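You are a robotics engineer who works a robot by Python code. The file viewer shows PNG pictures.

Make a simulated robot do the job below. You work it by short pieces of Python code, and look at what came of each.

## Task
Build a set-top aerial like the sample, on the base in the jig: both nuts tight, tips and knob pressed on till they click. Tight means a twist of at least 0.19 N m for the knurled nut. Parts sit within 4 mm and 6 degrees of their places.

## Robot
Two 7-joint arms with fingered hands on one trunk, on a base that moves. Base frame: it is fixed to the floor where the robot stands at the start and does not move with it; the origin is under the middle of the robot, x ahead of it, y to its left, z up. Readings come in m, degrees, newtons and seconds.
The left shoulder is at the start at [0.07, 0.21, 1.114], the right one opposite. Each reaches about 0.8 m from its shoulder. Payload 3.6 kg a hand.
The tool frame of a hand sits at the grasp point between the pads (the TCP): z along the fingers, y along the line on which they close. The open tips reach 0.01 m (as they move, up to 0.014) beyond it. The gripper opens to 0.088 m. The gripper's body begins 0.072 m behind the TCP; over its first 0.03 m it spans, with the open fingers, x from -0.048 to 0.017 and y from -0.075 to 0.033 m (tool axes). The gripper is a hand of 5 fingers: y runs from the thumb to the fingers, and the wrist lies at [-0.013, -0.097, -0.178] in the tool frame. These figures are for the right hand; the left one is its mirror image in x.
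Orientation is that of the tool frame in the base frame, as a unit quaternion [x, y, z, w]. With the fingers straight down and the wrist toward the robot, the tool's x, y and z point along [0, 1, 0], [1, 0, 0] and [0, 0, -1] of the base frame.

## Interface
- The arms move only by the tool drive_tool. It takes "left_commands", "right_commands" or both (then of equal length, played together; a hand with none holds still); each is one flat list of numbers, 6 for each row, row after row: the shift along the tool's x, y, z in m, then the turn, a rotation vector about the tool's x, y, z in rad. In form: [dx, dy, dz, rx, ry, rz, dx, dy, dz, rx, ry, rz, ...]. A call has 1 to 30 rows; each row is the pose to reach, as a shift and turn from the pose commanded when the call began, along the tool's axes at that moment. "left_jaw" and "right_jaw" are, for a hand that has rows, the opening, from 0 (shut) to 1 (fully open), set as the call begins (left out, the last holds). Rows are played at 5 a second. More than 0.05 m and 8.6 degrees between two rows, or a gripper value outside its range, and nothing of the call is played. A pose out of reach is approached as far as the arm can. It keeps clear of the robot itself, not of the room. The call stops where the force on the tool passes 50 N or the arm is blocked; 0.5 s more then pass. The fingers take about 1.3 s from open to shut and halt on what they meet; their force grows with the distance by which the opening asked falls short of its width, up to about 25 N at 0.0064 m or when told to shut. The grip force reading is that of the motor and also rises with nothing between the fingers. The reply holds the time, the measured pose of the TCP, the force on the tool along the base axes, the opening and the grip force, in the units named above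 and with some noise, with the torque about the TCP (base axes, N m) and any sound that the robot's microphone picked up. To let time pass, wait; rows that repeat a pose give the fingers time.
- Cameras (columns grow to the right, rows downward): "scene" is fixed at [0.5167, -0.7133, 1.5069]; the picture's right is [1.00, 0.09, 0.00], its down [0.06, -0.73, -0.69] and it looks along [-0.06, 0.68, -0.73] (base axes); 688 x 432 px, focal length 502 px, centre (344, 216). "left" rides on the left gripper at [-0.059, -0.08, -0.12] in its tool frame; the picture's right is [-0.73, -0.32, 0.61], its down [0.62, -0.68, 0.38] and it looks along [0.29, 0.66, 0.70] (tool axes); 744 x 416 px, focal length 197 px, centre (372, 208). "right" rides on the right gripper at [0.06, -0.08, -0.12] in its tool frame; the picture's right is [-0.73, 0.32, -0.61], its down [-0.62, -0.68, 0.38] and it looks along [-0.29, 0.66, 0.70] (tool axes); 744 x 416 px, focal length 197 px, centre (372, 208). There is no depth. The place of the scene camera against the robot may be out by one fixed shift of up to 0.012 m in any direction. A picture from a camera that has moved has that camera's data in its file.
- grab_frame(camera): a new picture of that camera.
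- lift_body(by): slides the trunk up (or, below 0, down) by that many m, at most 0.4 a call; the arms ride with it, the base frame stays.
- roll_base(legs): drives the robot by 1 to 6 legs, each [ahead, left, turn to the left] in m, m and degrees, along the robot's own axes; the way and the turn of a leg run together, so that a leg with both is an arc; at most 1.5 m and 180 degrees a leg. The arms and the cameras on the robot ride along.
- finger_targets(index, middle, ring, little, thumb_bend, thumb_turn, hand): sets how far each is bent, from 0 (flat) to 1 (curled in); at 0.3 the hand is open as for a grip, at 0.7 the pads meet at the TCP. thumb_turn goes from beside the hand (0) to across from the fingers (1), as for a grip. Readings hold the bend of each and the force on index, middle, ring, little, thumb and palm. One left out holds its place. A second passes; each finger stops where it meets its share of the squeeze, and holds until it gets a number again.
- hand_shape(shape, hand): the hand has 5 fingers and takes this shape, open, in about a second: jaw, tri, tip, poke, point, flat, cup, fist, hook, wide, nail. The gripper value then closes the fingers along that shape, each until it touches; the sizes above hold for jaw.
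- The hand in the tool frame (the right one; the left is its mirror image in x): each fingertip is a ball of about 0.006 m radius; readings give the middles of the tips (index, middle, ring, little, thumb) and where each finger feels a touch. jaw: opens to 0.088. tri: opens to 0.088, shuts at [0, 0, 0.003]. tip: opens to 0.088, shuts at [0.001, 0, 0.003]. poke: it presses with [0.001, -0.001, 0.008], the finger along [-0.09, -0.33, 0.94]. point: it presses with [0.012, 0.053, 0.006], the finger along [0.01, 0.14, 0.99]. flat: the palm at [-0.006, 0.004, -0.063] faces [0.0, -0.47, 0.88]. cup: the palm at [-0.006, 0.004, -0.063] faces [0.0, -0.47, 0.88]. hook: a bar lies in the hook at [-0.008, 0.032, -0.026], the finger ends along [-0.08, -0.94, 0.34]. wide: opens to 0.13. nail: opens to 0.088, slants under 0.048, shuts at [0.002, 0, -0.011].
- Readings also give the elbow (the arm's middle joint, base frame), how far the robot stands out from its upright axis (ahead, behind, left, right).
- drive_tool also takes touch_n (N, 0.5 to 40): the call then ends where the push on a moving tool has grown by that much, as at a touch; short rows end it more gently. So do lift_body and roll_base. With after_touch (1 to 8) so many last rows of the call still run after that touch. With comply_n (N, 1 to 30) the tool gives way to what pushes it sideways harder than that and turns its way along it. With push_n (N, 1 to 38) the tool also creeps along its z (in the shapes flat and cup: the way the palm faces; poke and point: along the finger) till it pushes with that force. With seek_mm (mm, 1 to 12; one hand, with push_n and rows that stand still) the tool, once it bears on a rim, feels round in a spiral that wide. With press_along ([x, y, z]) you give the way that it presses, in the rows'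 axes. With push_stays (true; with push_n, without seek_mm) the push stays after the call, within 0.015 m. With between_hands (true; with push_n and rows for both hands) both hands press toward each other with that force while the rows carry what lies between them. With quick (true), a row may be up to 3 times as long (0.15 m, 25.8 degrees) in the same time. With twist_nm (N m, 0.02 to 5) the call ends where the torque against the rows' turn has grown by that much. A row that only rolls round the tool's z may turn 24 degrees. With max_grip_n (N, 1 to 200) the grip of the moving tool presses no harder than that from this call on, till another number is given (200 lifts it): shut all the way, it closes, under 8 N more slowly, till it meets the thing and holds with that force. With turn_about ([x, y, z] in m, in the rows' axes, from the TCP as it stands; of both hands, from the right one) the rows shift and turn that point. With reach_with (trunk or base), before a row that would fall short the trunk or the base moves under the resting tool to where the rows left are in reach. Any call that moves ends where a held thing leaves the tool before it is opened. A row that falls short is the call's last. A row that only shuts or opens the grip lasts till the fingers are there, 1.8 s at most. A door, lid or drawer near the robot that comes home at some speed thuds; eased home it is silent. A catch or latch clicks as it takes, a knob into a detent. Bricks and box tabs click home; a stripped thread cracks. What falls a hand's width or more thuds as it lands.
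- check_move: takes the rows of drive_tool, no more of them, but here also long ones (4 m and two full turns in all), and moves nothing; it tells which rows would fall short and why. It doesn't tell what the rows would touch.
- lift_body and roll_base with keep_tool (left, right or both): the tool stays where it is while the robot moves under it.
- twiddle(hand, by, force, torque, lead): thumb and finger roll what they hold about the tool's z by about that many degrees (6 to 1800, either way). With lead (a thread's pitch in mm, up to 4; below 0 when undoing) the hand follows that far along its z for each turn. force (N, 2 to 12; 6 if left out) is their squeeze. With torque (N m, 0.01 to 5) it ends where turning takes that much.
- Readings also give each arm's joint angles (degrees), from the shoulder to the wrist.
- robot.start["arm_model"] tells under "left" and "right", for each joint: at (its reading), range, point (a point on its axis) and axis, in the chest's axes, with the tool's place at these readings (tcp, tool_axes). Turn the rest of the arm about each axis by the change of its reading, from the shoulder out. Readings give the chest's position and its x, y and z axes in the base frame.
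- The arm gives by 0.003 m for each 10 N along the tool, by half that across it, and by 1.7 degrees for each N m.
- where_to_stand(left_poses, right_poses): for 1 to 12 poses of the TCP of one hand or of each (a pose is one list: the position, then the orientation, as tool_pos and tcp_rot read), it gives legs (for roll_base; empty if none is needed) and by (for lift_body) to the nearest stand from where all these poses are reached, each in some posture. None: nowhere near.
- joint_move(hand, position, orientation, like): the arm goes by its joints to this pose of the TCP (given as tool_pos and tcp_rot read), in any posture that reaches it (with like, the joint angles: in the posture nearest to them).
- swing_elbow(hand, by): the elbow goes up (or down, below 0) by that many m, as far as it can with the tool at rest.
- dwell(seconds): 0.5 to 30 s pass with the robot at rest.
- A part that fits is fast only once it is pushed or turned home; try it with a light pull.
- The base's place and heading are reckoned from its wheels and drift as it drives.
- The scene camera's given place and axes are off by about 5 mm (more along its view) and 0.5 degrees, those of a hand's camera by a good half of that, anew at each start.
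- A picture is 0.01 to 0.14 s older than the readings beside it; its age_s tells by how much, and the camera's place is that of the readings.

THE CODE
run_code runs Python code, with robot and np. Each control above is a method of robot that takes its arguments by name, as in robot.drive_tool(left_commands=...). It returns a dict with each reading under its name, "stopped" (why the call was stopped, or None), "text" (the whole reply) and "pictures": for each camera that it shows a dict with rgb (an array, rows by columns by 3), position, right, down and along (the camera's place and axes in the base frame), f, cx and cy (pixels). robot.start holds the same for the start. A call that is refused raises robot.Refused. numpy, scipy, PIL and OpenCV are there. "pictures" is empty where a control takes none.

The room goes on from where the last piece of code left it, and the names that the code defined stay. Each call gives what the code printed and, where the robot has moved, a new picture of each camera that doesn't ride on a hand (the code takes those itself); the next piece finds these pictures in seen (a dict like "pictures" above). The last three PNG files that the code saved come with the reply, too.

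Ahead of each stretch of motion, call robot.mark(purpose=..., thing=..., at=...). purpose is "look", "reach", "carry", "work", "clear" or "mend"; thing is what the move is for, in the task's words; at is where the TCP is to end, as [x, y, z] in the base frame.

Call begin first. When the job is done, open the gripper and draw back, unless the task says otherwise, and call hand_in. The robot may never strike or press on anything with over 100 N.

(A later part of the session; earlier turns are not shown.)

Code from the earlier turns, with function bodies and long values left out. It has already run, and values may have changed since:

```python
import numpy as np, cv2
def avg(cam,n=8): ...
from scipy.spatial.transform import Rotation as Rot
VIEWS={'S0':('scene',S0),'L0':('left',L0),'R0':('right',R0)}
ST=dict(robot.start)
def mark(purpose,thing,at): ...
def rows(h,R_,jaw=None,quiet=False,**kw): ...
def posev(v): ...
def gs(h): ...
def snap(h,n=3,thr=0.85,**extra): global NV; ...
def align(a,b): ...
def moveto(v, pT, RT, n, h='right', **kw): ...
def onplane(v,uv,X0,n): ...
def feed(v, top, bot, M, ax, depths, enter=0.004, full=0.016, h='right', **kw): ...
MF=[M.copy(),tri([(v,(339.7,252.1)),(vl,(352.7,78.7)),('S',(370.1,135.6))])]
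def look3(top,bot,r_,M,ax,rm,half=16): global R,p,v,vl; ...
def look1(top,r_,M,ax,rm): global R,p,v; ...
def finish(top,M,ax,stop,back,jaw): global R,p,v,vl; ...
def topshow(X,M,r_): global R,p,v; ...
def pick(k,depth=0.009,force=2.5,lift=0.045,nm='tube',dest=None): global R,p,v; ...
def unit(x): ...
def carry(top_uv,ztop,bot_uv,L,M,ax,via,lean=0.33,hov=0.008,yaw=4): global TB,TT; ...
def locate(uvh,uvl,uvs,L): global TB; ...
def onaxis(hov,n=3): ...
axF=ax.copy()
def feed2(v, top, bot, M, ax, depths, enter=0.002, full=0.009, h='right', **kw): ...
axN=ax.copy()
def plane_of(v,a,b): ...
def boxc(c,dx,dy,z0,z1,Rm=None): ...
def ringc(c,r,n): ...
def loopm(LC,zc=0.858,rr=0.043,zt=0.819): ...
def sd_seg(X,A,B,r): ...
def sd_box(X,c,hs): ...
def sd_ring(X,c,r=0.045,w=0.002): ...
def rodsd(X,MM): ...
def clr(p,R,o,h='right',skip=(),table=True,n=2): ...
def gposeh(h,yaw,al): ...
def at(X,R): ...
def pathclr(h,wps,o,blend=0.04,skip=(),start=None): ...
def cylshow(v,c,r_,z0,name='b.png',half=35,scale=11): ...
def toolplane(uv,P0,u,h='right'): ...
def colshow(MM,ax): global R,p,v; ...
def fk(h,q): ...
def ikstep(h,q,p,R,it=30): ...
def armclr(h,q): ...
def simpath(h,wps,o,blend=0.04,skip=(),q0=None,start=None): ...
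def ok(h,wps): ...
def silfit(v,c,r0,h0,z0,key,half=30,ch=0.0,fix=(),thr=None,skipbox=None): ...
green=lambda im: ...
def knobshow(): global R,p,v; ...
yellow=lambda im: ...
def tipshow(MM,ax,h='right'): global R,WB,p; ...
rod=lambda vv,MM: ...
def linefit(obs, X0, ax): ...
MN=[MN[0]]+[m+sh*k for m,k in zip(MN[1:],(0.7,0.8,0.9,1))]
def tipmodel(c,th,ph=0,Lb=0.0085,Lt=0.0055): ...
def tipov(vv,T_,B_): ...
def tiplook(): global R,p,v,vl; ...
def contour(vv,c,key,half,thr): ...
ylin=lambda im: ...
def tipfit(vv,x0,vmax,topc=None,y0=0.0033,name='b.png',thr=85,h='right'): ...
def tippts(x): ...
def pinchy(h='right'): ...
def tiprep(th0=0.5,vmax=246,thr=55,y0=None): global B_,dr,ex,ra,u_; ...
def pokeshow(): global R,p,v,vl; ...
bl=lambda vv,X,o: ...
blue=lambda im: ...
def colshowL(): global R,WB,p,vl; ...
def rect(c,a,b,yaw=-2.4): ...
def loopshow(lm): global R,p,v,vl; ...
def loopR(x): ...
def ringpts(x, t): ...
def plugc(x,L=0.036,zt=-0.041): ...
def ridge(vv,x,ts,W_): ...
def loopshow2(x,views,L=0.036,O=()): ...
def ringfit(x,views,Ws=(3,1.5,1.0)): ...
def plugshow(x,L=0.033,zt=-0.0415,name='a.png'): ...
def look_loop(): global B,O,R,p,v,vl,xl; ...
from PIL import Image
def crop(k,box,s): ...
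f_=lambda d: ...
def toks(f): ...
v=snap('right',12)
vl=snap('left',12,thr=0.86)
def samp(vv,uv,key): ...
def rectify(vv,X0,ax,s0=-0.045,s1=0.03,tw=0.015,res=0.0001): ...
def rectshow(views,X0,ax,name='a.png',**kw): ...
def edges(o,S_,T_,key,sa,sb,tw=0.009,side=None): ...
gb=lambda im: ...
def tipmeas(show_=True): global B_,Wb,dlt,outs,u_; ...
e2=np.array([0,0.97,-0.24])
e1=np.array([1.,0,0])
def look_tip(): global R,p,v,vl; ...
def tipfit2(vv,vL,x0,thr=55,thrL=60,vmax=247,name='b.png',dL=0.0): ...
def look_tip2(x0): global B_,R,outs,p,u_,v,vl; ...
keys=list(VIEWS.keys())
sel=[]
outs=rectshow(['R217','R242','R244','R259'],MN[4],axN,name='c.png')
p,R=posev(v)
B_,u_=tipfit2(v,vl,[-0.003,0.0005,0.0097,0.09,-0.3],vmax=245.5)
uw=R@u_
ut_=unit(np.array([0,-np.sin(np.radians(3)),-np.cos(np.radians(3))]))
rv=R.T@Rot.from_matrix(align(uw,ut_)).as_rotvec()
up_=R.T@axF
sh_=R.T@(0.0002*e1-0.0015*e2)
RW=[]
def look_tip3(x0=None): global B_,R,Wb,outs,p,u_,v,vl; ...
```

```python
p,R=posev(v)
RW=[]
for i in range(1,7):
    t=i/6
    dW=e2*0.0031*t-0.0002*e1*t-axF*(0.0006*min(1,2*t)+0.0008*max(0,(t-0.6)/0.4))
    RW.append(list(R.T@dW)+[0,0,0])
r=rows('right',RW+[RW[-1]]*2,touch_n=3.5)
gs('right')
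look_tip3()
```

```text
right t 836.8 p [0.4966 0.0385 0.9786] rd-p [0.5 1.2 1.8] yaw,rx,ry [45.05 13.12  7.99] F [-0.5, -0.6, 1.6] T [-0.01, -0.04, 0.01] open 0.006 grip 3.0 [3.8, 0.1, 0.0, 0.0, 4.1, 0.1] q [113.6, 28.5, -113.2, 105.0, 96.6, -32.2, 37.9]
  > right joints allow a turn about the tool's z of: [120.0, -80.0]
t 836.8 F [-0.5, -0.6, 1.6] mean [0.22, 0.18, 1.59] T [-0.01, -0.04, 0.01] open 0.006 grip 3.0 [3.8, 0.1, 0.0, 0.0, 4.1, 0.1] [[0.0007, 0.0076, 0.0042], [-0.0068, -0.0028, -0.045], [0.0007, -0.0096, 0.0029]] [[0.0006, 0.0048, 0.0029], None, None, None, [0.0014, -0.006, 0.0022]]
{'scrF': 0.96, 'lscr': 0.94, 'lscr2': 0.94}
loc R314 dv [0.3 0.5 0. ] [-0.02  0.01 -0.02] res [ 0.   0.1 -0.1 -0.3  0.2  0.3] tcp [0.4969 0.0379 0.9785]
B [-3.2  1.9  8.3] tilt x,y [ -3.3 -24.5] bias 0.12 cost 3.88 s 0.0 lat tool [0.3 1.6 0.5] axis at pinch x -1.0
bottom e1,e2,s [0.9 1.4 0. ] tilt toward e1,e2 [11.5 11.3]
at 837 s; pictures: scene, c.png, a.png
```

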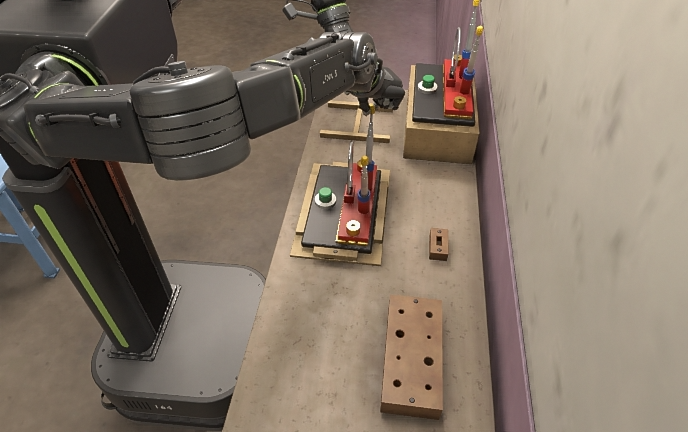

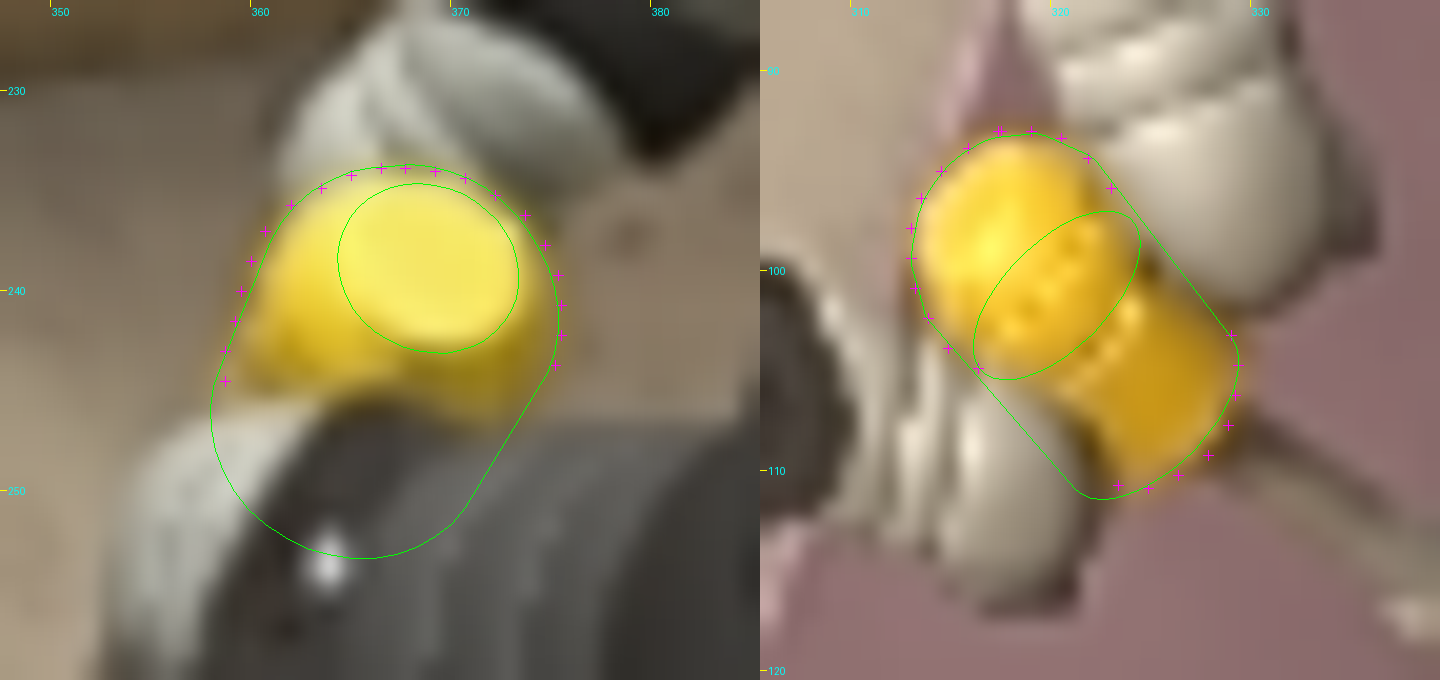

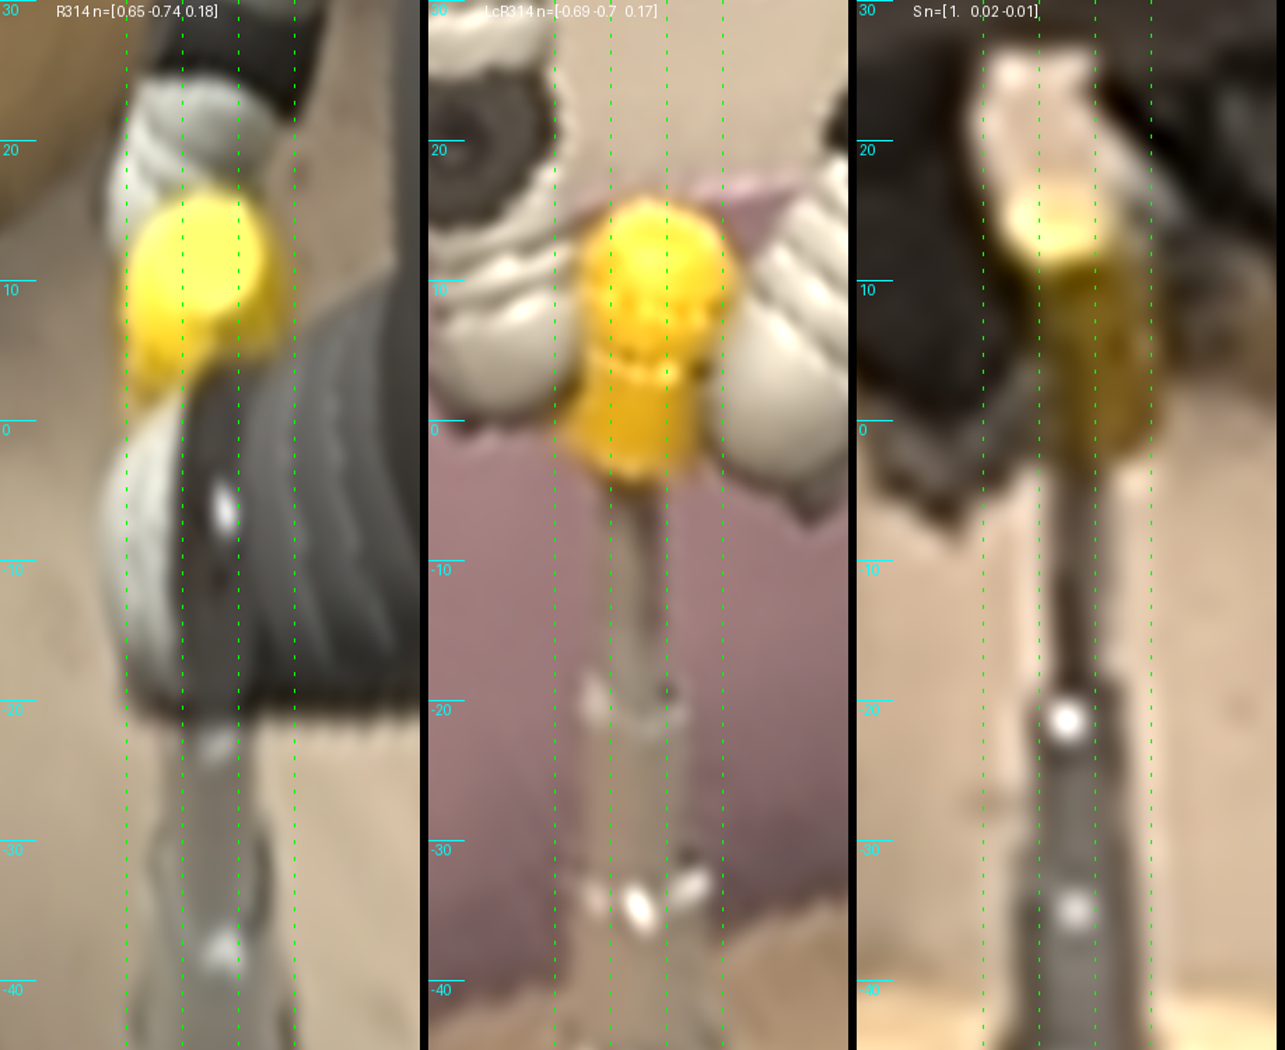

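```python
outs=rectshow(['R219','R220','R224','R226','R228'],MN[4],axN,name='a.png',s0=-0.035,s1=0.025,tw=0.013)
outs=rectshow(['R230','R232','R234','R236','R238'],MN[4],axN,name='b.png',s0=-0.035,s1=0.025,tw=0.013)
outs=rectshow(['L221','L225','L227','L229','L231','L233','L235','L237','L239','L241'],MN[4],axN,name='c.png',s0=-0.028,s1=0.006,tw=0.009)
im=Image.open('c.png'); w=im.width//2; W=Image.new('RGB',(w,im.height*2)); W.paste(im.crop((0,0,w,im.height)),(0,0)); W.paste(im.crop((w,0,2*w,im.height)),(0,im.height)); W.save('c.png')
```

```text
at 837 s; pictures: a.png, b.png, c.png
```

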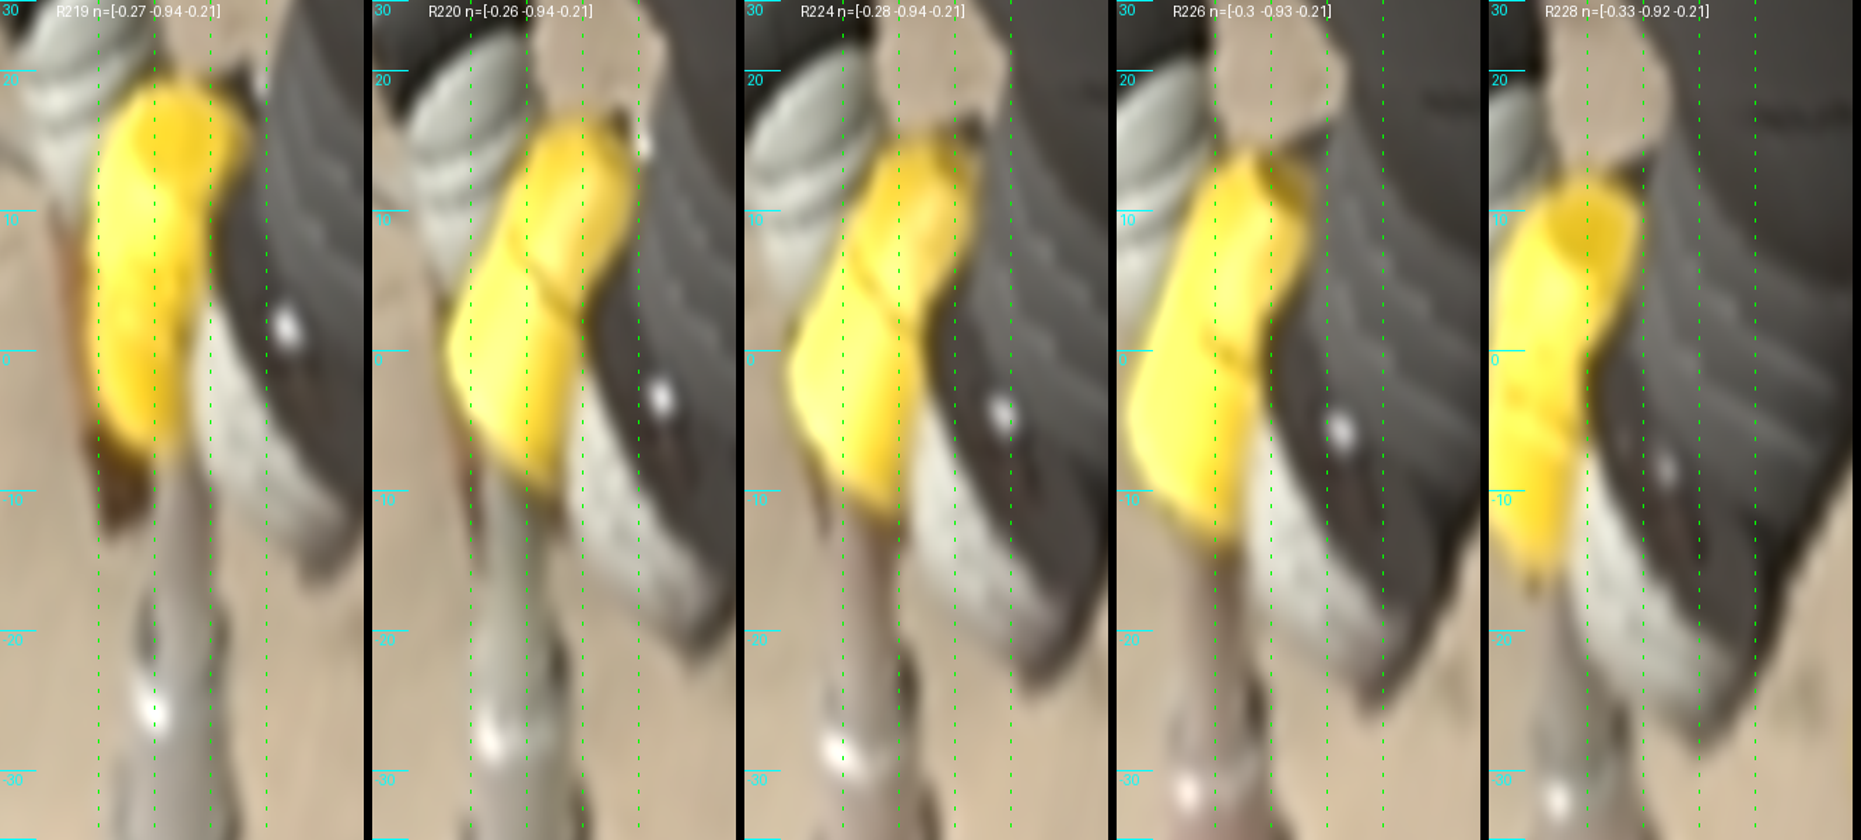

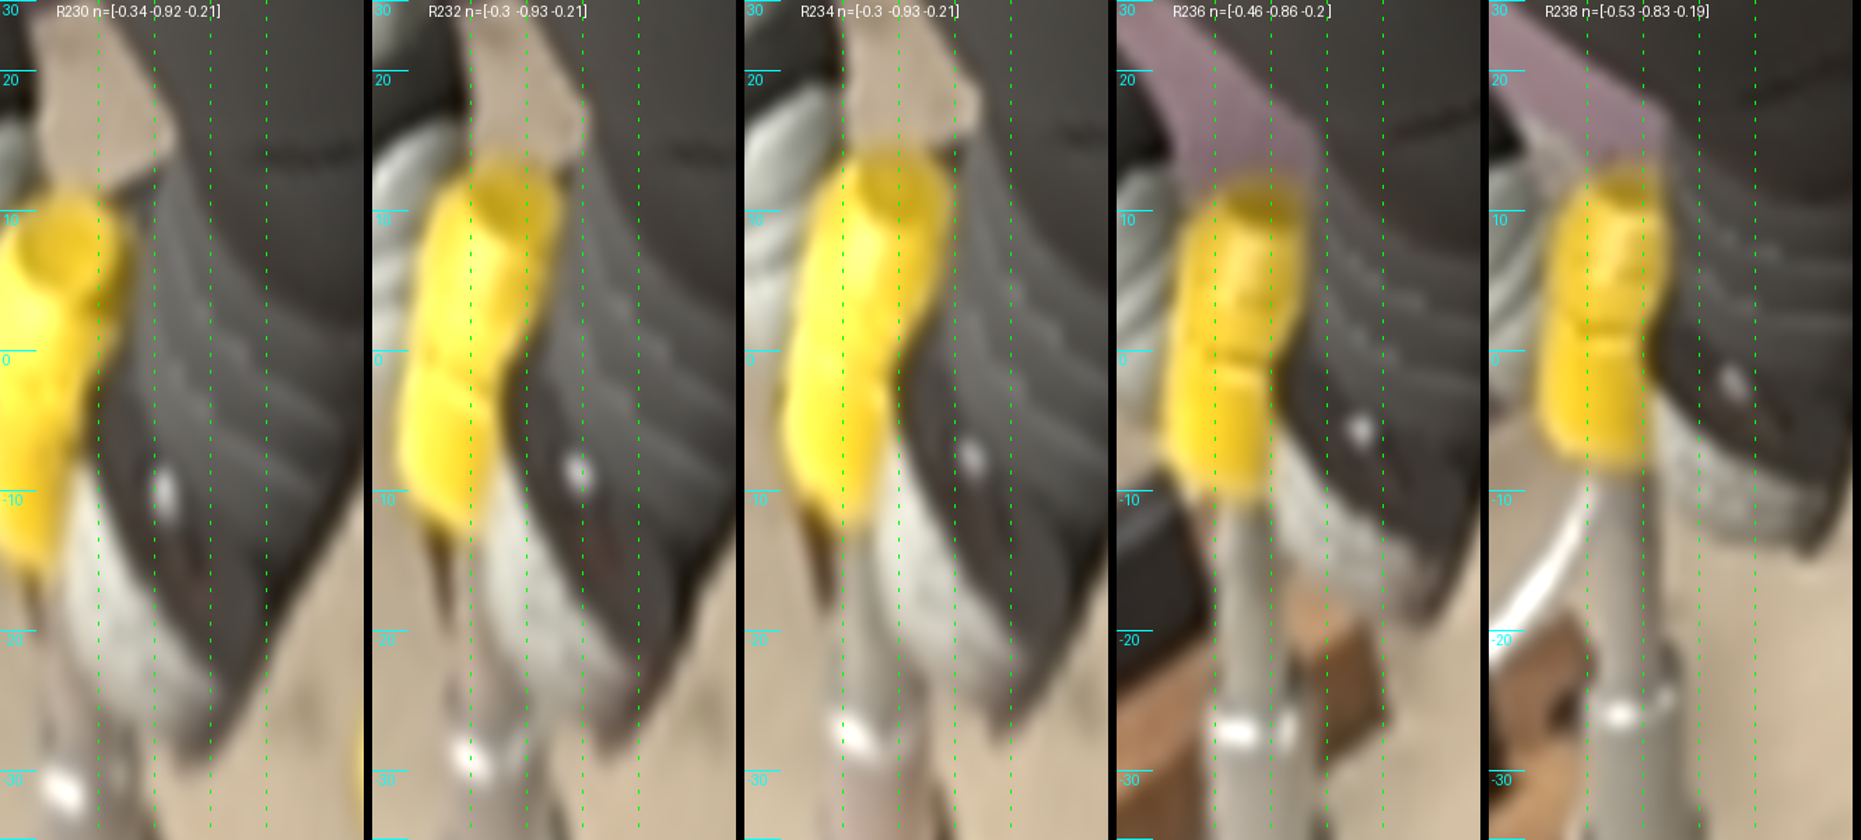

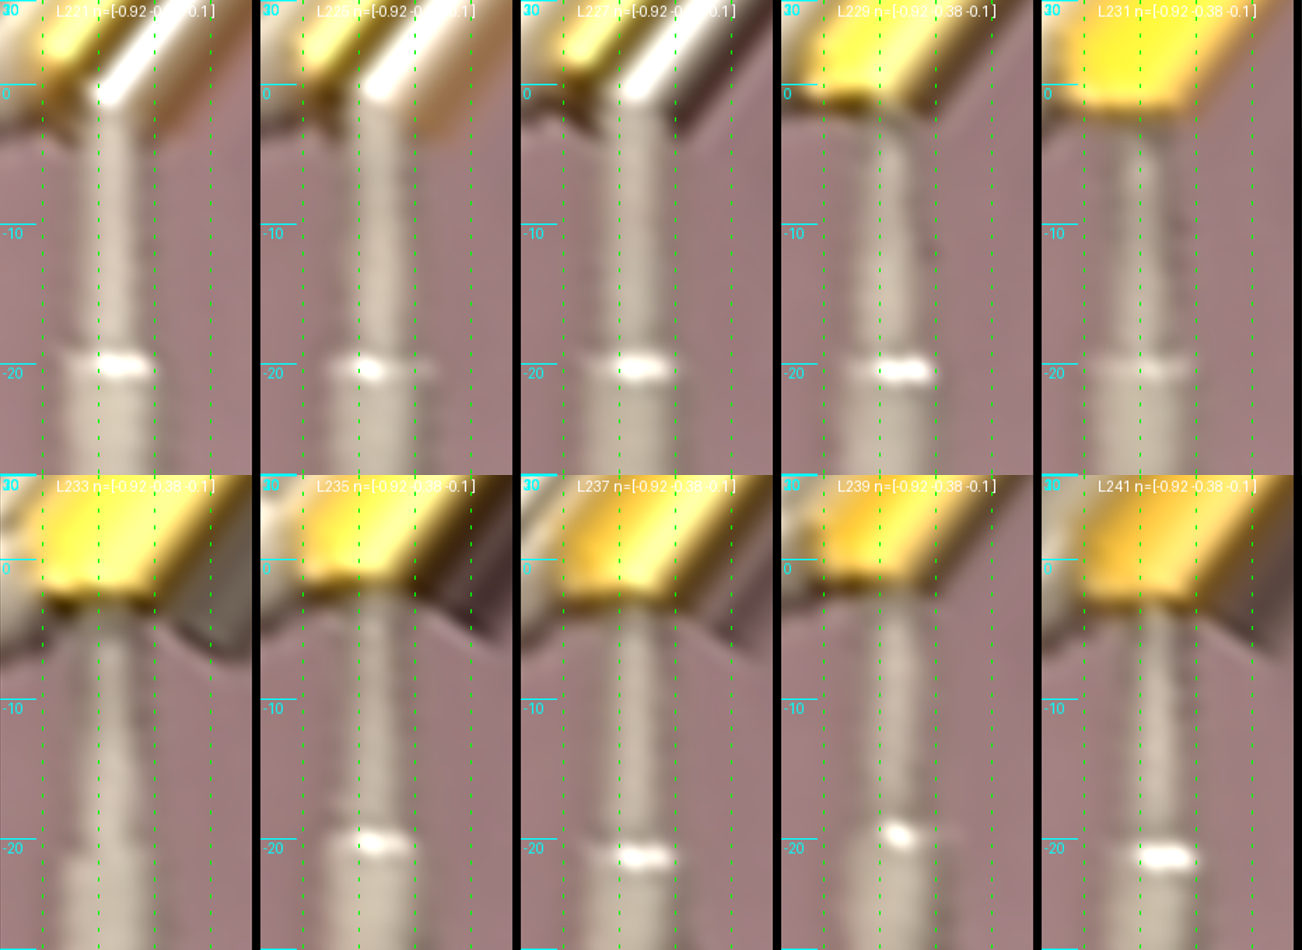

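```python
p,R=posev(v)
nR=outs[0][3]; nL=outs[1][3]
w_=unit(axF+np.tan(np.radians(10))*nL-0.05*nR)
rv=R.T@Rot.from_matrix(align(w_,axF)).as_rotvec(); print(np.degrees(rv))
RW=[]
for i in range(1,7):
    t=i/6
    dW=-e2*0.0004*t-axF*0.0003*t
    RW.append(list(R.T@dW)+list(rv*t))
mark('work','second tip',p)
r=rows('right',RW+[RW[-1]]*2,turn_about=[-0.0025,-0.0008,0.0085],touch_n=3.5)
gs('right')
look_tip3([-0.003,0.0008,0.0085,0.08,-0.4])
```

```text
[5.8436 2.5848 3.413 ]
right t 838.6 p [0.4985 0.039  0.9787] rd-p [ 0.9  0.6 -0.2] yaw,rx,ry [43.06 11.13 14.35] F [-0.3, 0.3, 0.9] T [0.01, -0.02, -0.02] open 0.0059 grip 2.7 [4.0, 0.1, 0.1, 0.0, 3.9, 0.0] q [111.5, 26.7, -110.3, 99.5, 105.8, -39.5, 32.8]
  > right joints allow a turn about the tool's z of: [110.0, -80.0]
t 838.6 F [-0.3, 0.3, 0.9] mean [0.17, -0.06, 1.62] T [0.01, -0.02, -0.02] open 0.0059 grip 2.7 [4.0, 0.1, 0.1, 0.0, 3.9, 0.0] [[0.0007, 0.0076, 0.0042], [-0.0068, -0.0028, -0.045], [0.0007, -0.0096, 0.0029]] [[0.0013, 0.0046, 0.0023], None, None, None, [0.0014, -0.006, 0.0016]]
{'scrF': 0.95, 'lscr': 0.94, 'lscr2': 0.93}
loc R315 dv [ 0.9  0.8 -0.1] [-0.05  0.05 -0.03] res [ 0.1  0.1  0.  -0.2  0.1  0.3] tcp [0.4991 0.0378 0.9786]
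B [-3.3  0.2  8.4] tilt x,y [  6.1 -24.9] bias 0.15 cost 5.44 s -0.6 lat tool [-0.7  0.6 -0.3] axis at pinch x -1.0
bottom e1,e2,s [ 0.9 -0.2 -0.6] tilt toward e1,e2 [-1.8  2.5]
at 839 s; pictures: scene, c.png, a.png
```

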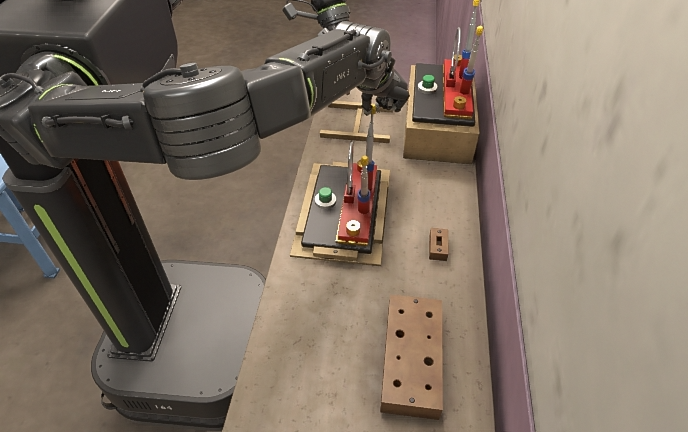

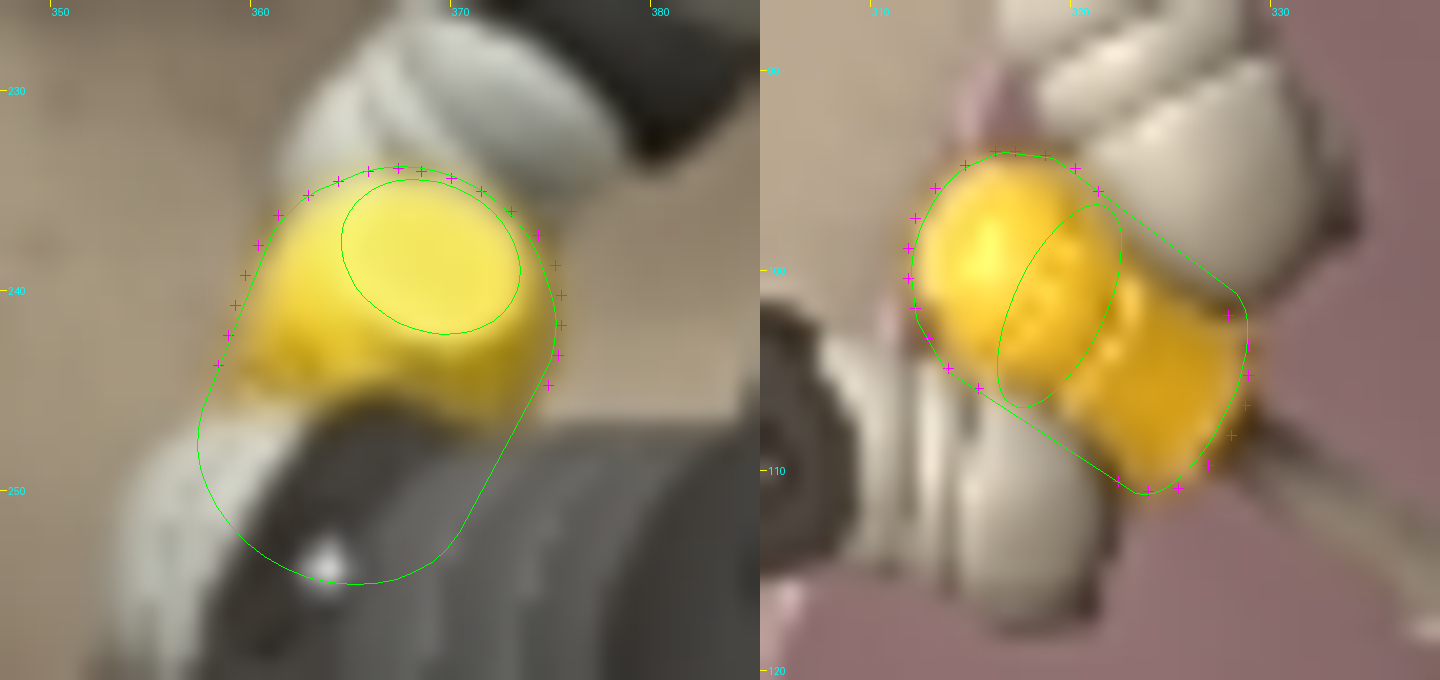

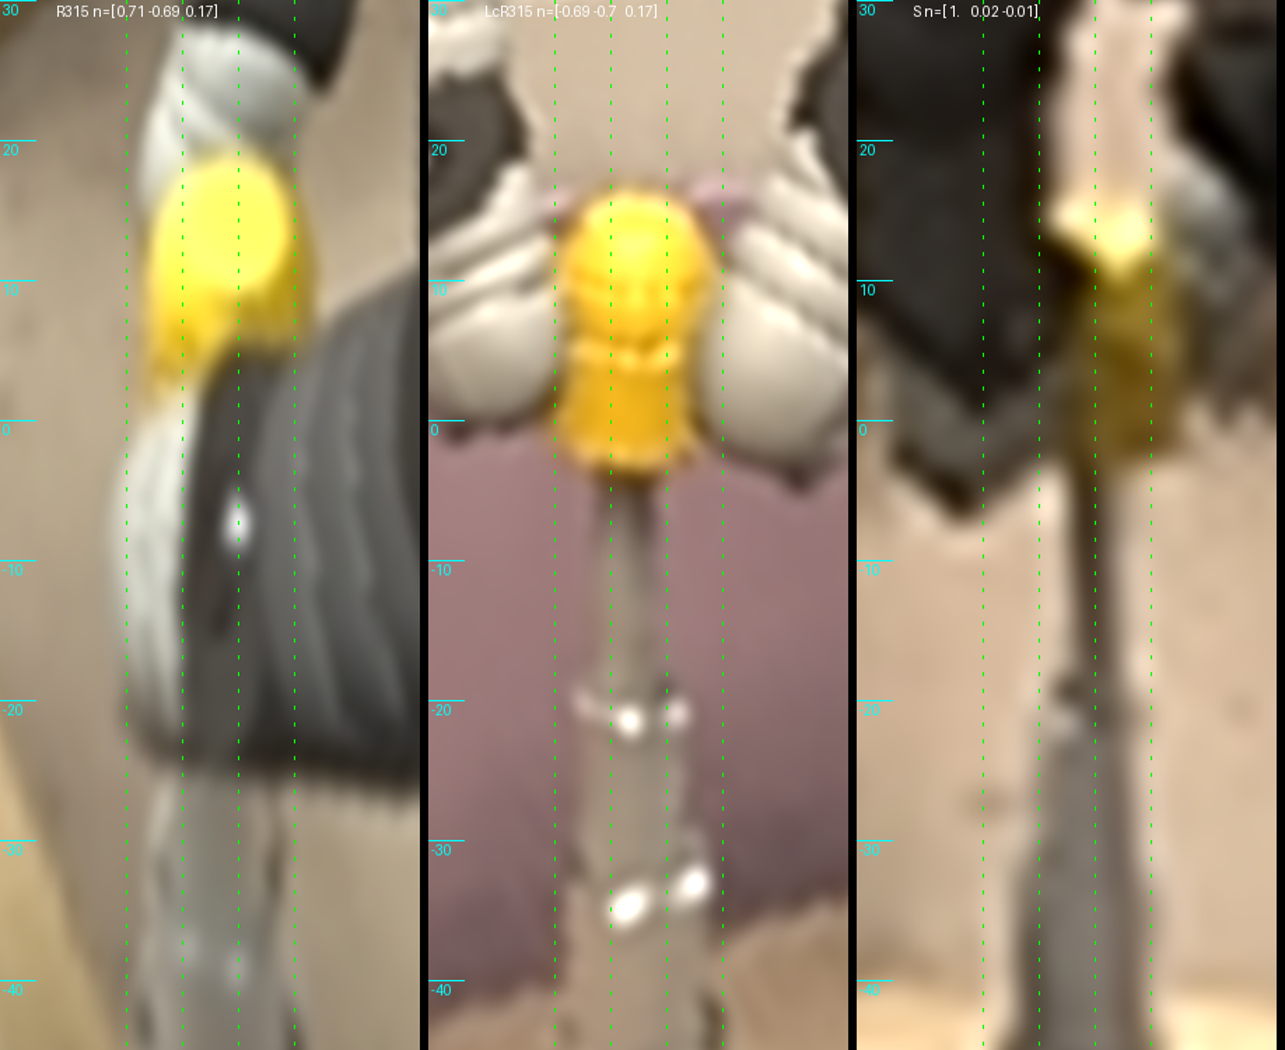

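```python
p,R=posev(v)
uw=R@u_
ut_=unit(-axF+np.tan(np.radians(8))*e2)
rv=R.T@Rot.from_matrix(align(uw,ut_)).as_rotvec(); print(np.degrees(rv))
RW=[]
for i in range(1,5):
    t=i/4
    dW=-e1*0.0006*t
    RW.append(list(R.T@dW)+list(rv*t))
mark('work','second tip',p)
r=rows('right',RW+[RW[-1]]*2,jaw=0.0,max_grip_n=6.5,turn_about=[-0.0027,-0.0012,0.0085],touch_n=3.5)
gs('right')
look_tip3([-0.003,0.0005,0.0085,0.09,-0.42])
```

```text
[-4.5725  2.8468 -1.8114]
right t 840.0 p [0.4982 0.038  0.9787] rd-p [ 0.  -0.1  2.2] yaw,rx,ry [44.4  16.26 12.86] F [0.4, -0.3, 0.8] T [-0.01, -0.03, -0.01] open 0.0049 grip 6.6 [7.0, 0.1, 0.1, 0.0, 6.6, 0.1] q [110.0, 30.1, -110.0, 102.7, 103.0, -33.8, 33.6]
  > right joints allow a turn about the tool's z of: [120.0, -80.0]
t 840.0 F [0.4, -0.3, 0.8] mean [0.25, 0.13, 0.67] T [-0.01, -0.03, -0.01] open 0.0049 grip 6.6 [7.0, 0.1, 0.1, 0.0, 6.6, 0.1] [[0.0016, 0.0081, 0.0041], [-0.0075, -0.0019, -0.0497], [-0.0002, -0.0101, 0.0035]] [[0.002, 0.005, 0.0028], None, None, None, [0.0009, -0.0064, 0.0024]]
{'scrF': 0.94, 'lscr': 0.94, 'lscr2': 0.94}
loc R316 dv [ 0.6  0.9 -0.5] [-0.06  0.03 -0.04] res [-0.   0.1 -0.1 -0.3  0.3  0.4] tcp [0.4984 0.0366 0.9787]
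B [-3.2  1.7  8.6] tilt x,y [ -4.2 -23.6] bias 0.08 cost 6.14 s -0.4 lat tool [-0.5  1.5  0. ] axis at pinch x -0.9
bottom e1,e2,s [ 1.4  0.6 -0.4] tilt toward e1,e2 [ 6.5 15.4]
at 840 s; pictures: scene, c.png, a.png
```

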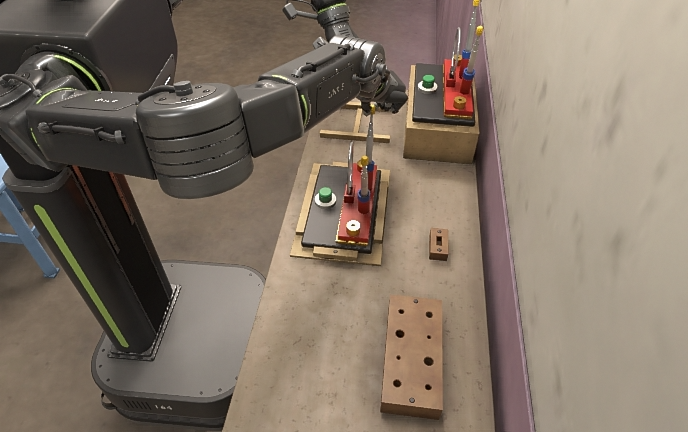

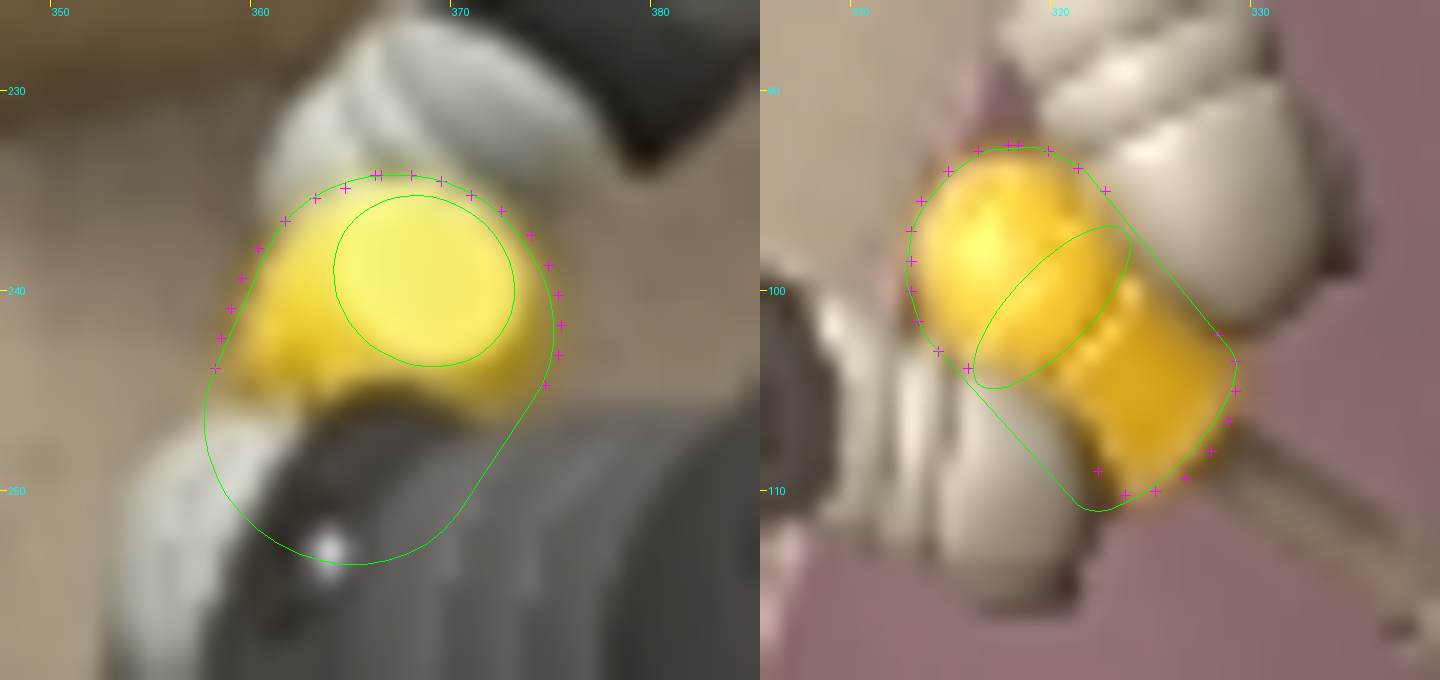

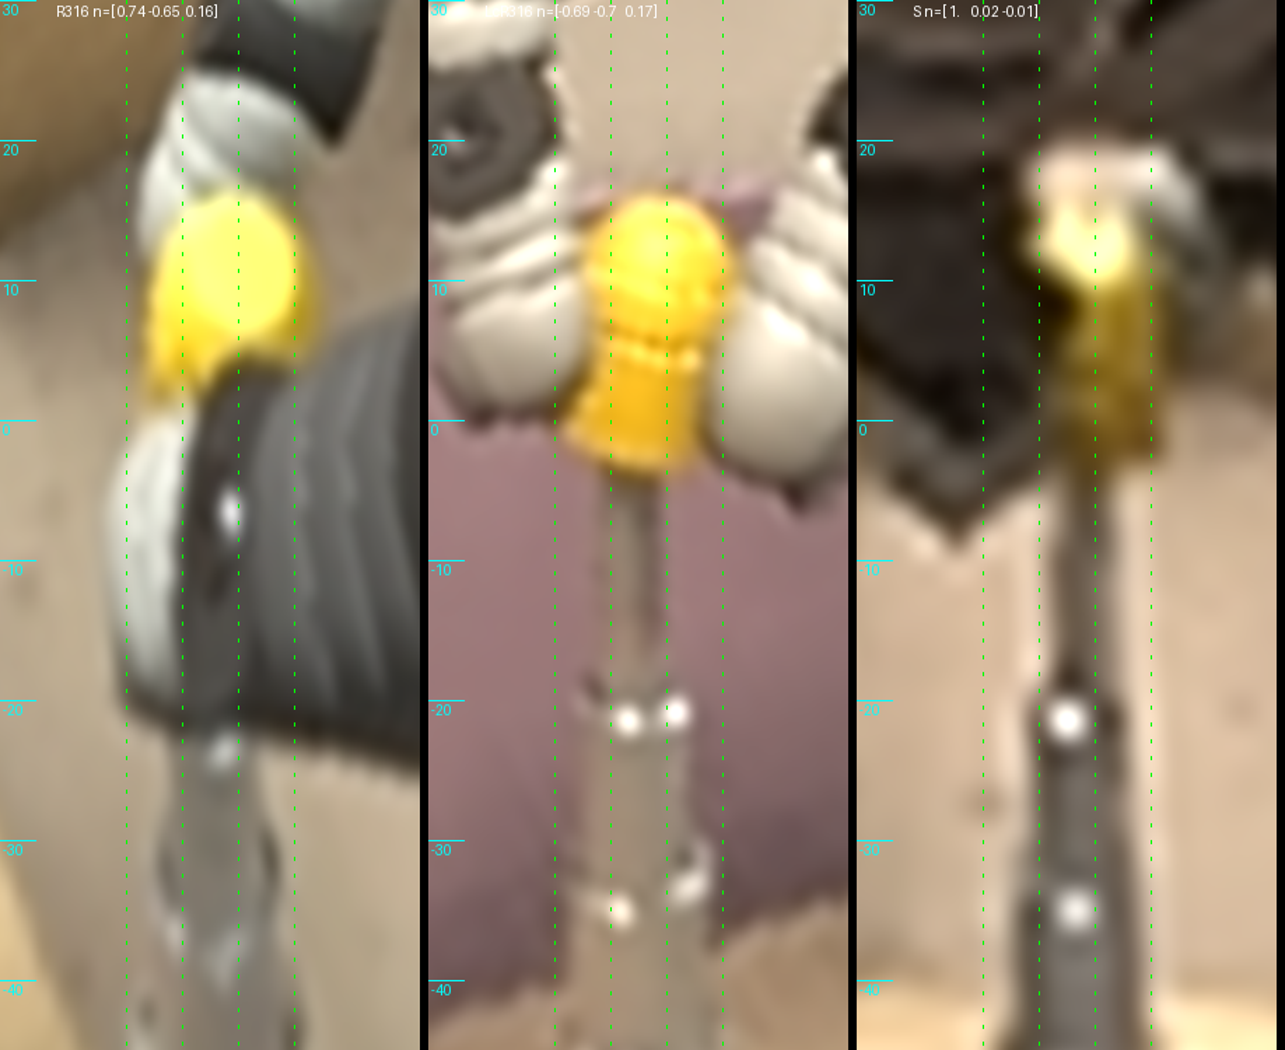

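```python
p,R=posev(v)
RW=[]
for i in range(1,6):
    t=i/5
    dW=e2*0.0016*t-axF*0.0004*t
    RW.append(list(R.T@dW)+[0,0,0])
r=rows('right',RW+[RW[-1]]*3,touch_n=3.5)
gs('right')
look_tip3([-0.003,0.0005,0.0085,0.09,-0.42])
```

```text
right t 841.8 p [0.4985 0.0384 0.9777] rd-p [ 0.5  0.7 -0.3] yaw,rx,ry [44.47 16.33 12.77] F [1.1, -1.1, 1.5] T [-0.03, -0.01, 0.01] open 0.0041 grip 6.9 [6.6, 0.0, 0.0, 0.0, 7.0, 0.1] q [109.9, 29.9, -110.0, 102.5, 102.9, -33.8, 33.6]
  > right joints allow a turn about the tool's z of: [120.0, -80.0]
t 841.8 F [1.1, -1.1, 1.5] mean [-0.08, -1.11, 1.9] T [-0.03, -0.01, 0.01] open 0.0041 grip 6.9 [6.6, 0.0, 0.0, 0.0, 7.0, 0.1] [[0.002, 0.0083, 0.0027], [-0.0075, -0.0019, -0.0497], [0.001, -0.01, 0.0027]] [[0.0019, 0.0043, 0.0032], None, None, None, [0.0016, -0.0057, 0.0033]]
{'scrF': 0.93, 'lscr': 0.92, 'lscr2': 0.92}
loc R317 dv [ 0.2  0.7 -0.7] [-0.06  0.01 -0.01] res [-0.1  0.  -0.1 -0.1  0.2  0.3] tcp [0.4981 0.0373 0.9778]
B [-4.4  0.4  7.4] tilt x,y [  4.5 -36. ] bias 0.14 cost 34.68 s -0.9 lat tool [-1.1  0.5 -0.5] axis at pinch x -1.4
bottom e1,e2,s [ 1.2 -0.6 -0.9] tilt toward e1,e2 [8.6 0.7]
at 842 s; pictures: scene, c.png, a.png
```

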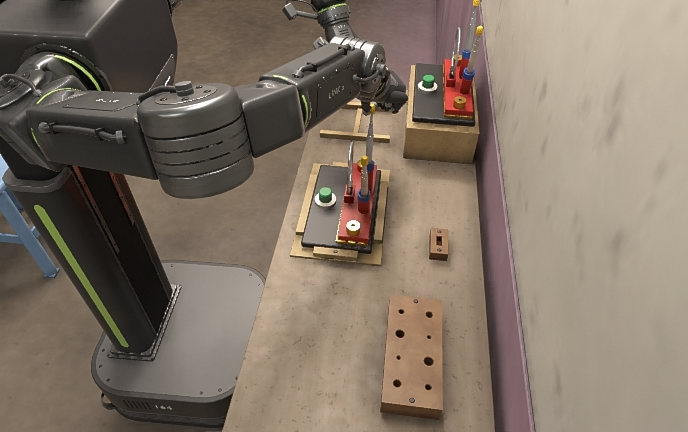

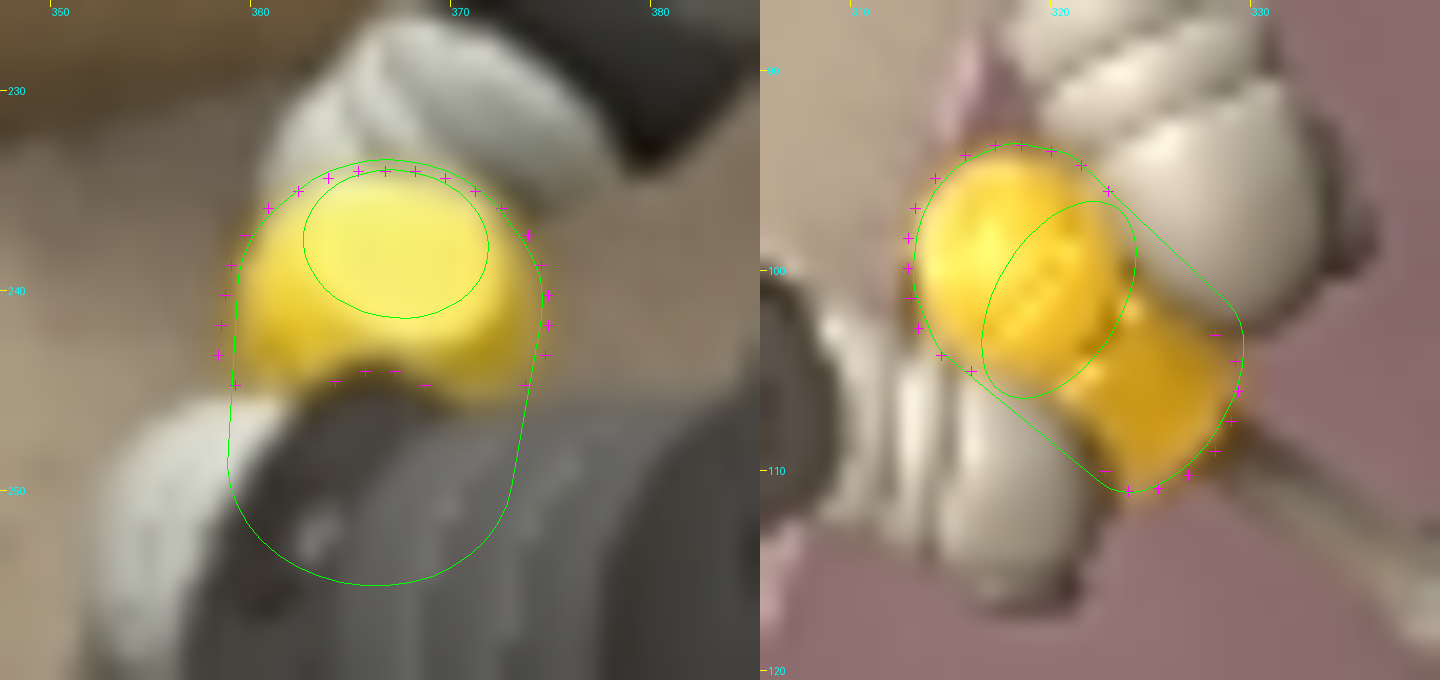

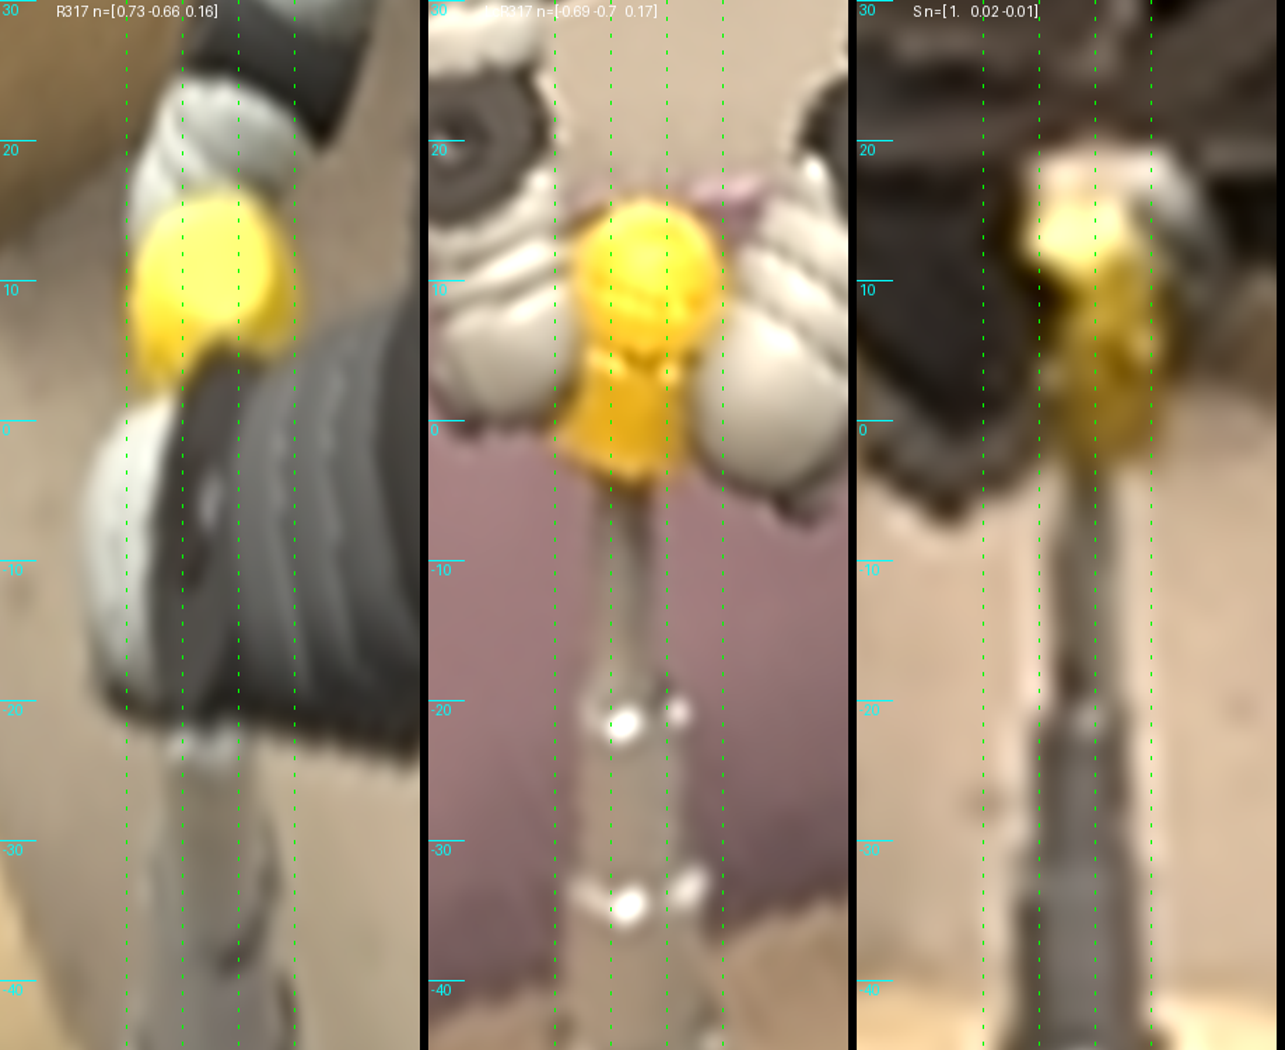

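```python
p,R=posev(v)
RW=[list(R.T@(axF*0.0008*t))+[0,0,0] for t in (0.33,0.67,1)]
r=rows('right',RW+[RW[-1]]*5)
gs('right')
Fm=np.array(ST['right_mean force']); print('F e1,e2,ax',np.round(np.array([e1,e2,axF])@Fm,2))
look_tip3([-0.004,0.0005,0.0078,0.09,-0.55])
```

```text
right t 843.5 p [0.4986 0.0389 0.9782] rd-p [ 0.4  0.7 -0.4] yaw,rx,ry [44.47 16.33 12.77] F [-0.1, -0.6, 0.4] T [0.01, -0.01, 0.0] open 0.0051 grip 6.2 [6.8, 0.1, 0.0, 0.0, 7.2, 0.0] q [109.9, 29.8, -109.9, 102.4, 103.0, -33.9, 33.7]
  > right joints allow a turn about the tool's z of: [120.0, -80.0]
t 843.5 F [-0.1, -0.6, 0.4] mean [-0.23, -0.77, -0.15] T [0.01, -0.01, 0.0] open 0.0051 grip 6.2 [6.8, 0.1, 0.0, 0.0, 7.2, 0.0] [[0.002, 0.0083, 0.0027], [-0.0075, -0.0019, -0.0497], [0.0007, -0.0099, 0.0036]] [[0.0018, 0.0048, 0.0028], None, None, None, [0.0007, -0.0056, 0.0025]]
F e1,e2,ax [-0.23 -0.71 -0.33]
{'scrF': 0.93, 'lscr': 0.94, 'lscr2': 0.94}
loc R318 dv [ 0.2  0.7 -0.8] [-0.06  0.02  0.  ] res [-0.1 -0.  -0.  -0.2  0.2  0.4] tcp [0.4982 0.0378 0.9783]
B [-3.4  2.4  8.2] tilt x,y [ -7.5 -26.7] bias 0.15 cost 27.2 s -0.1 lat tool [-0.1  2.8  0.6] axis at pinch x -0.9
bottom e1,e2,s [ 2.   2.  -0.1] tilt toward e1,e2 [11.1 15.1]
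at 844 s; pictures: scene, c.png, a.png
```

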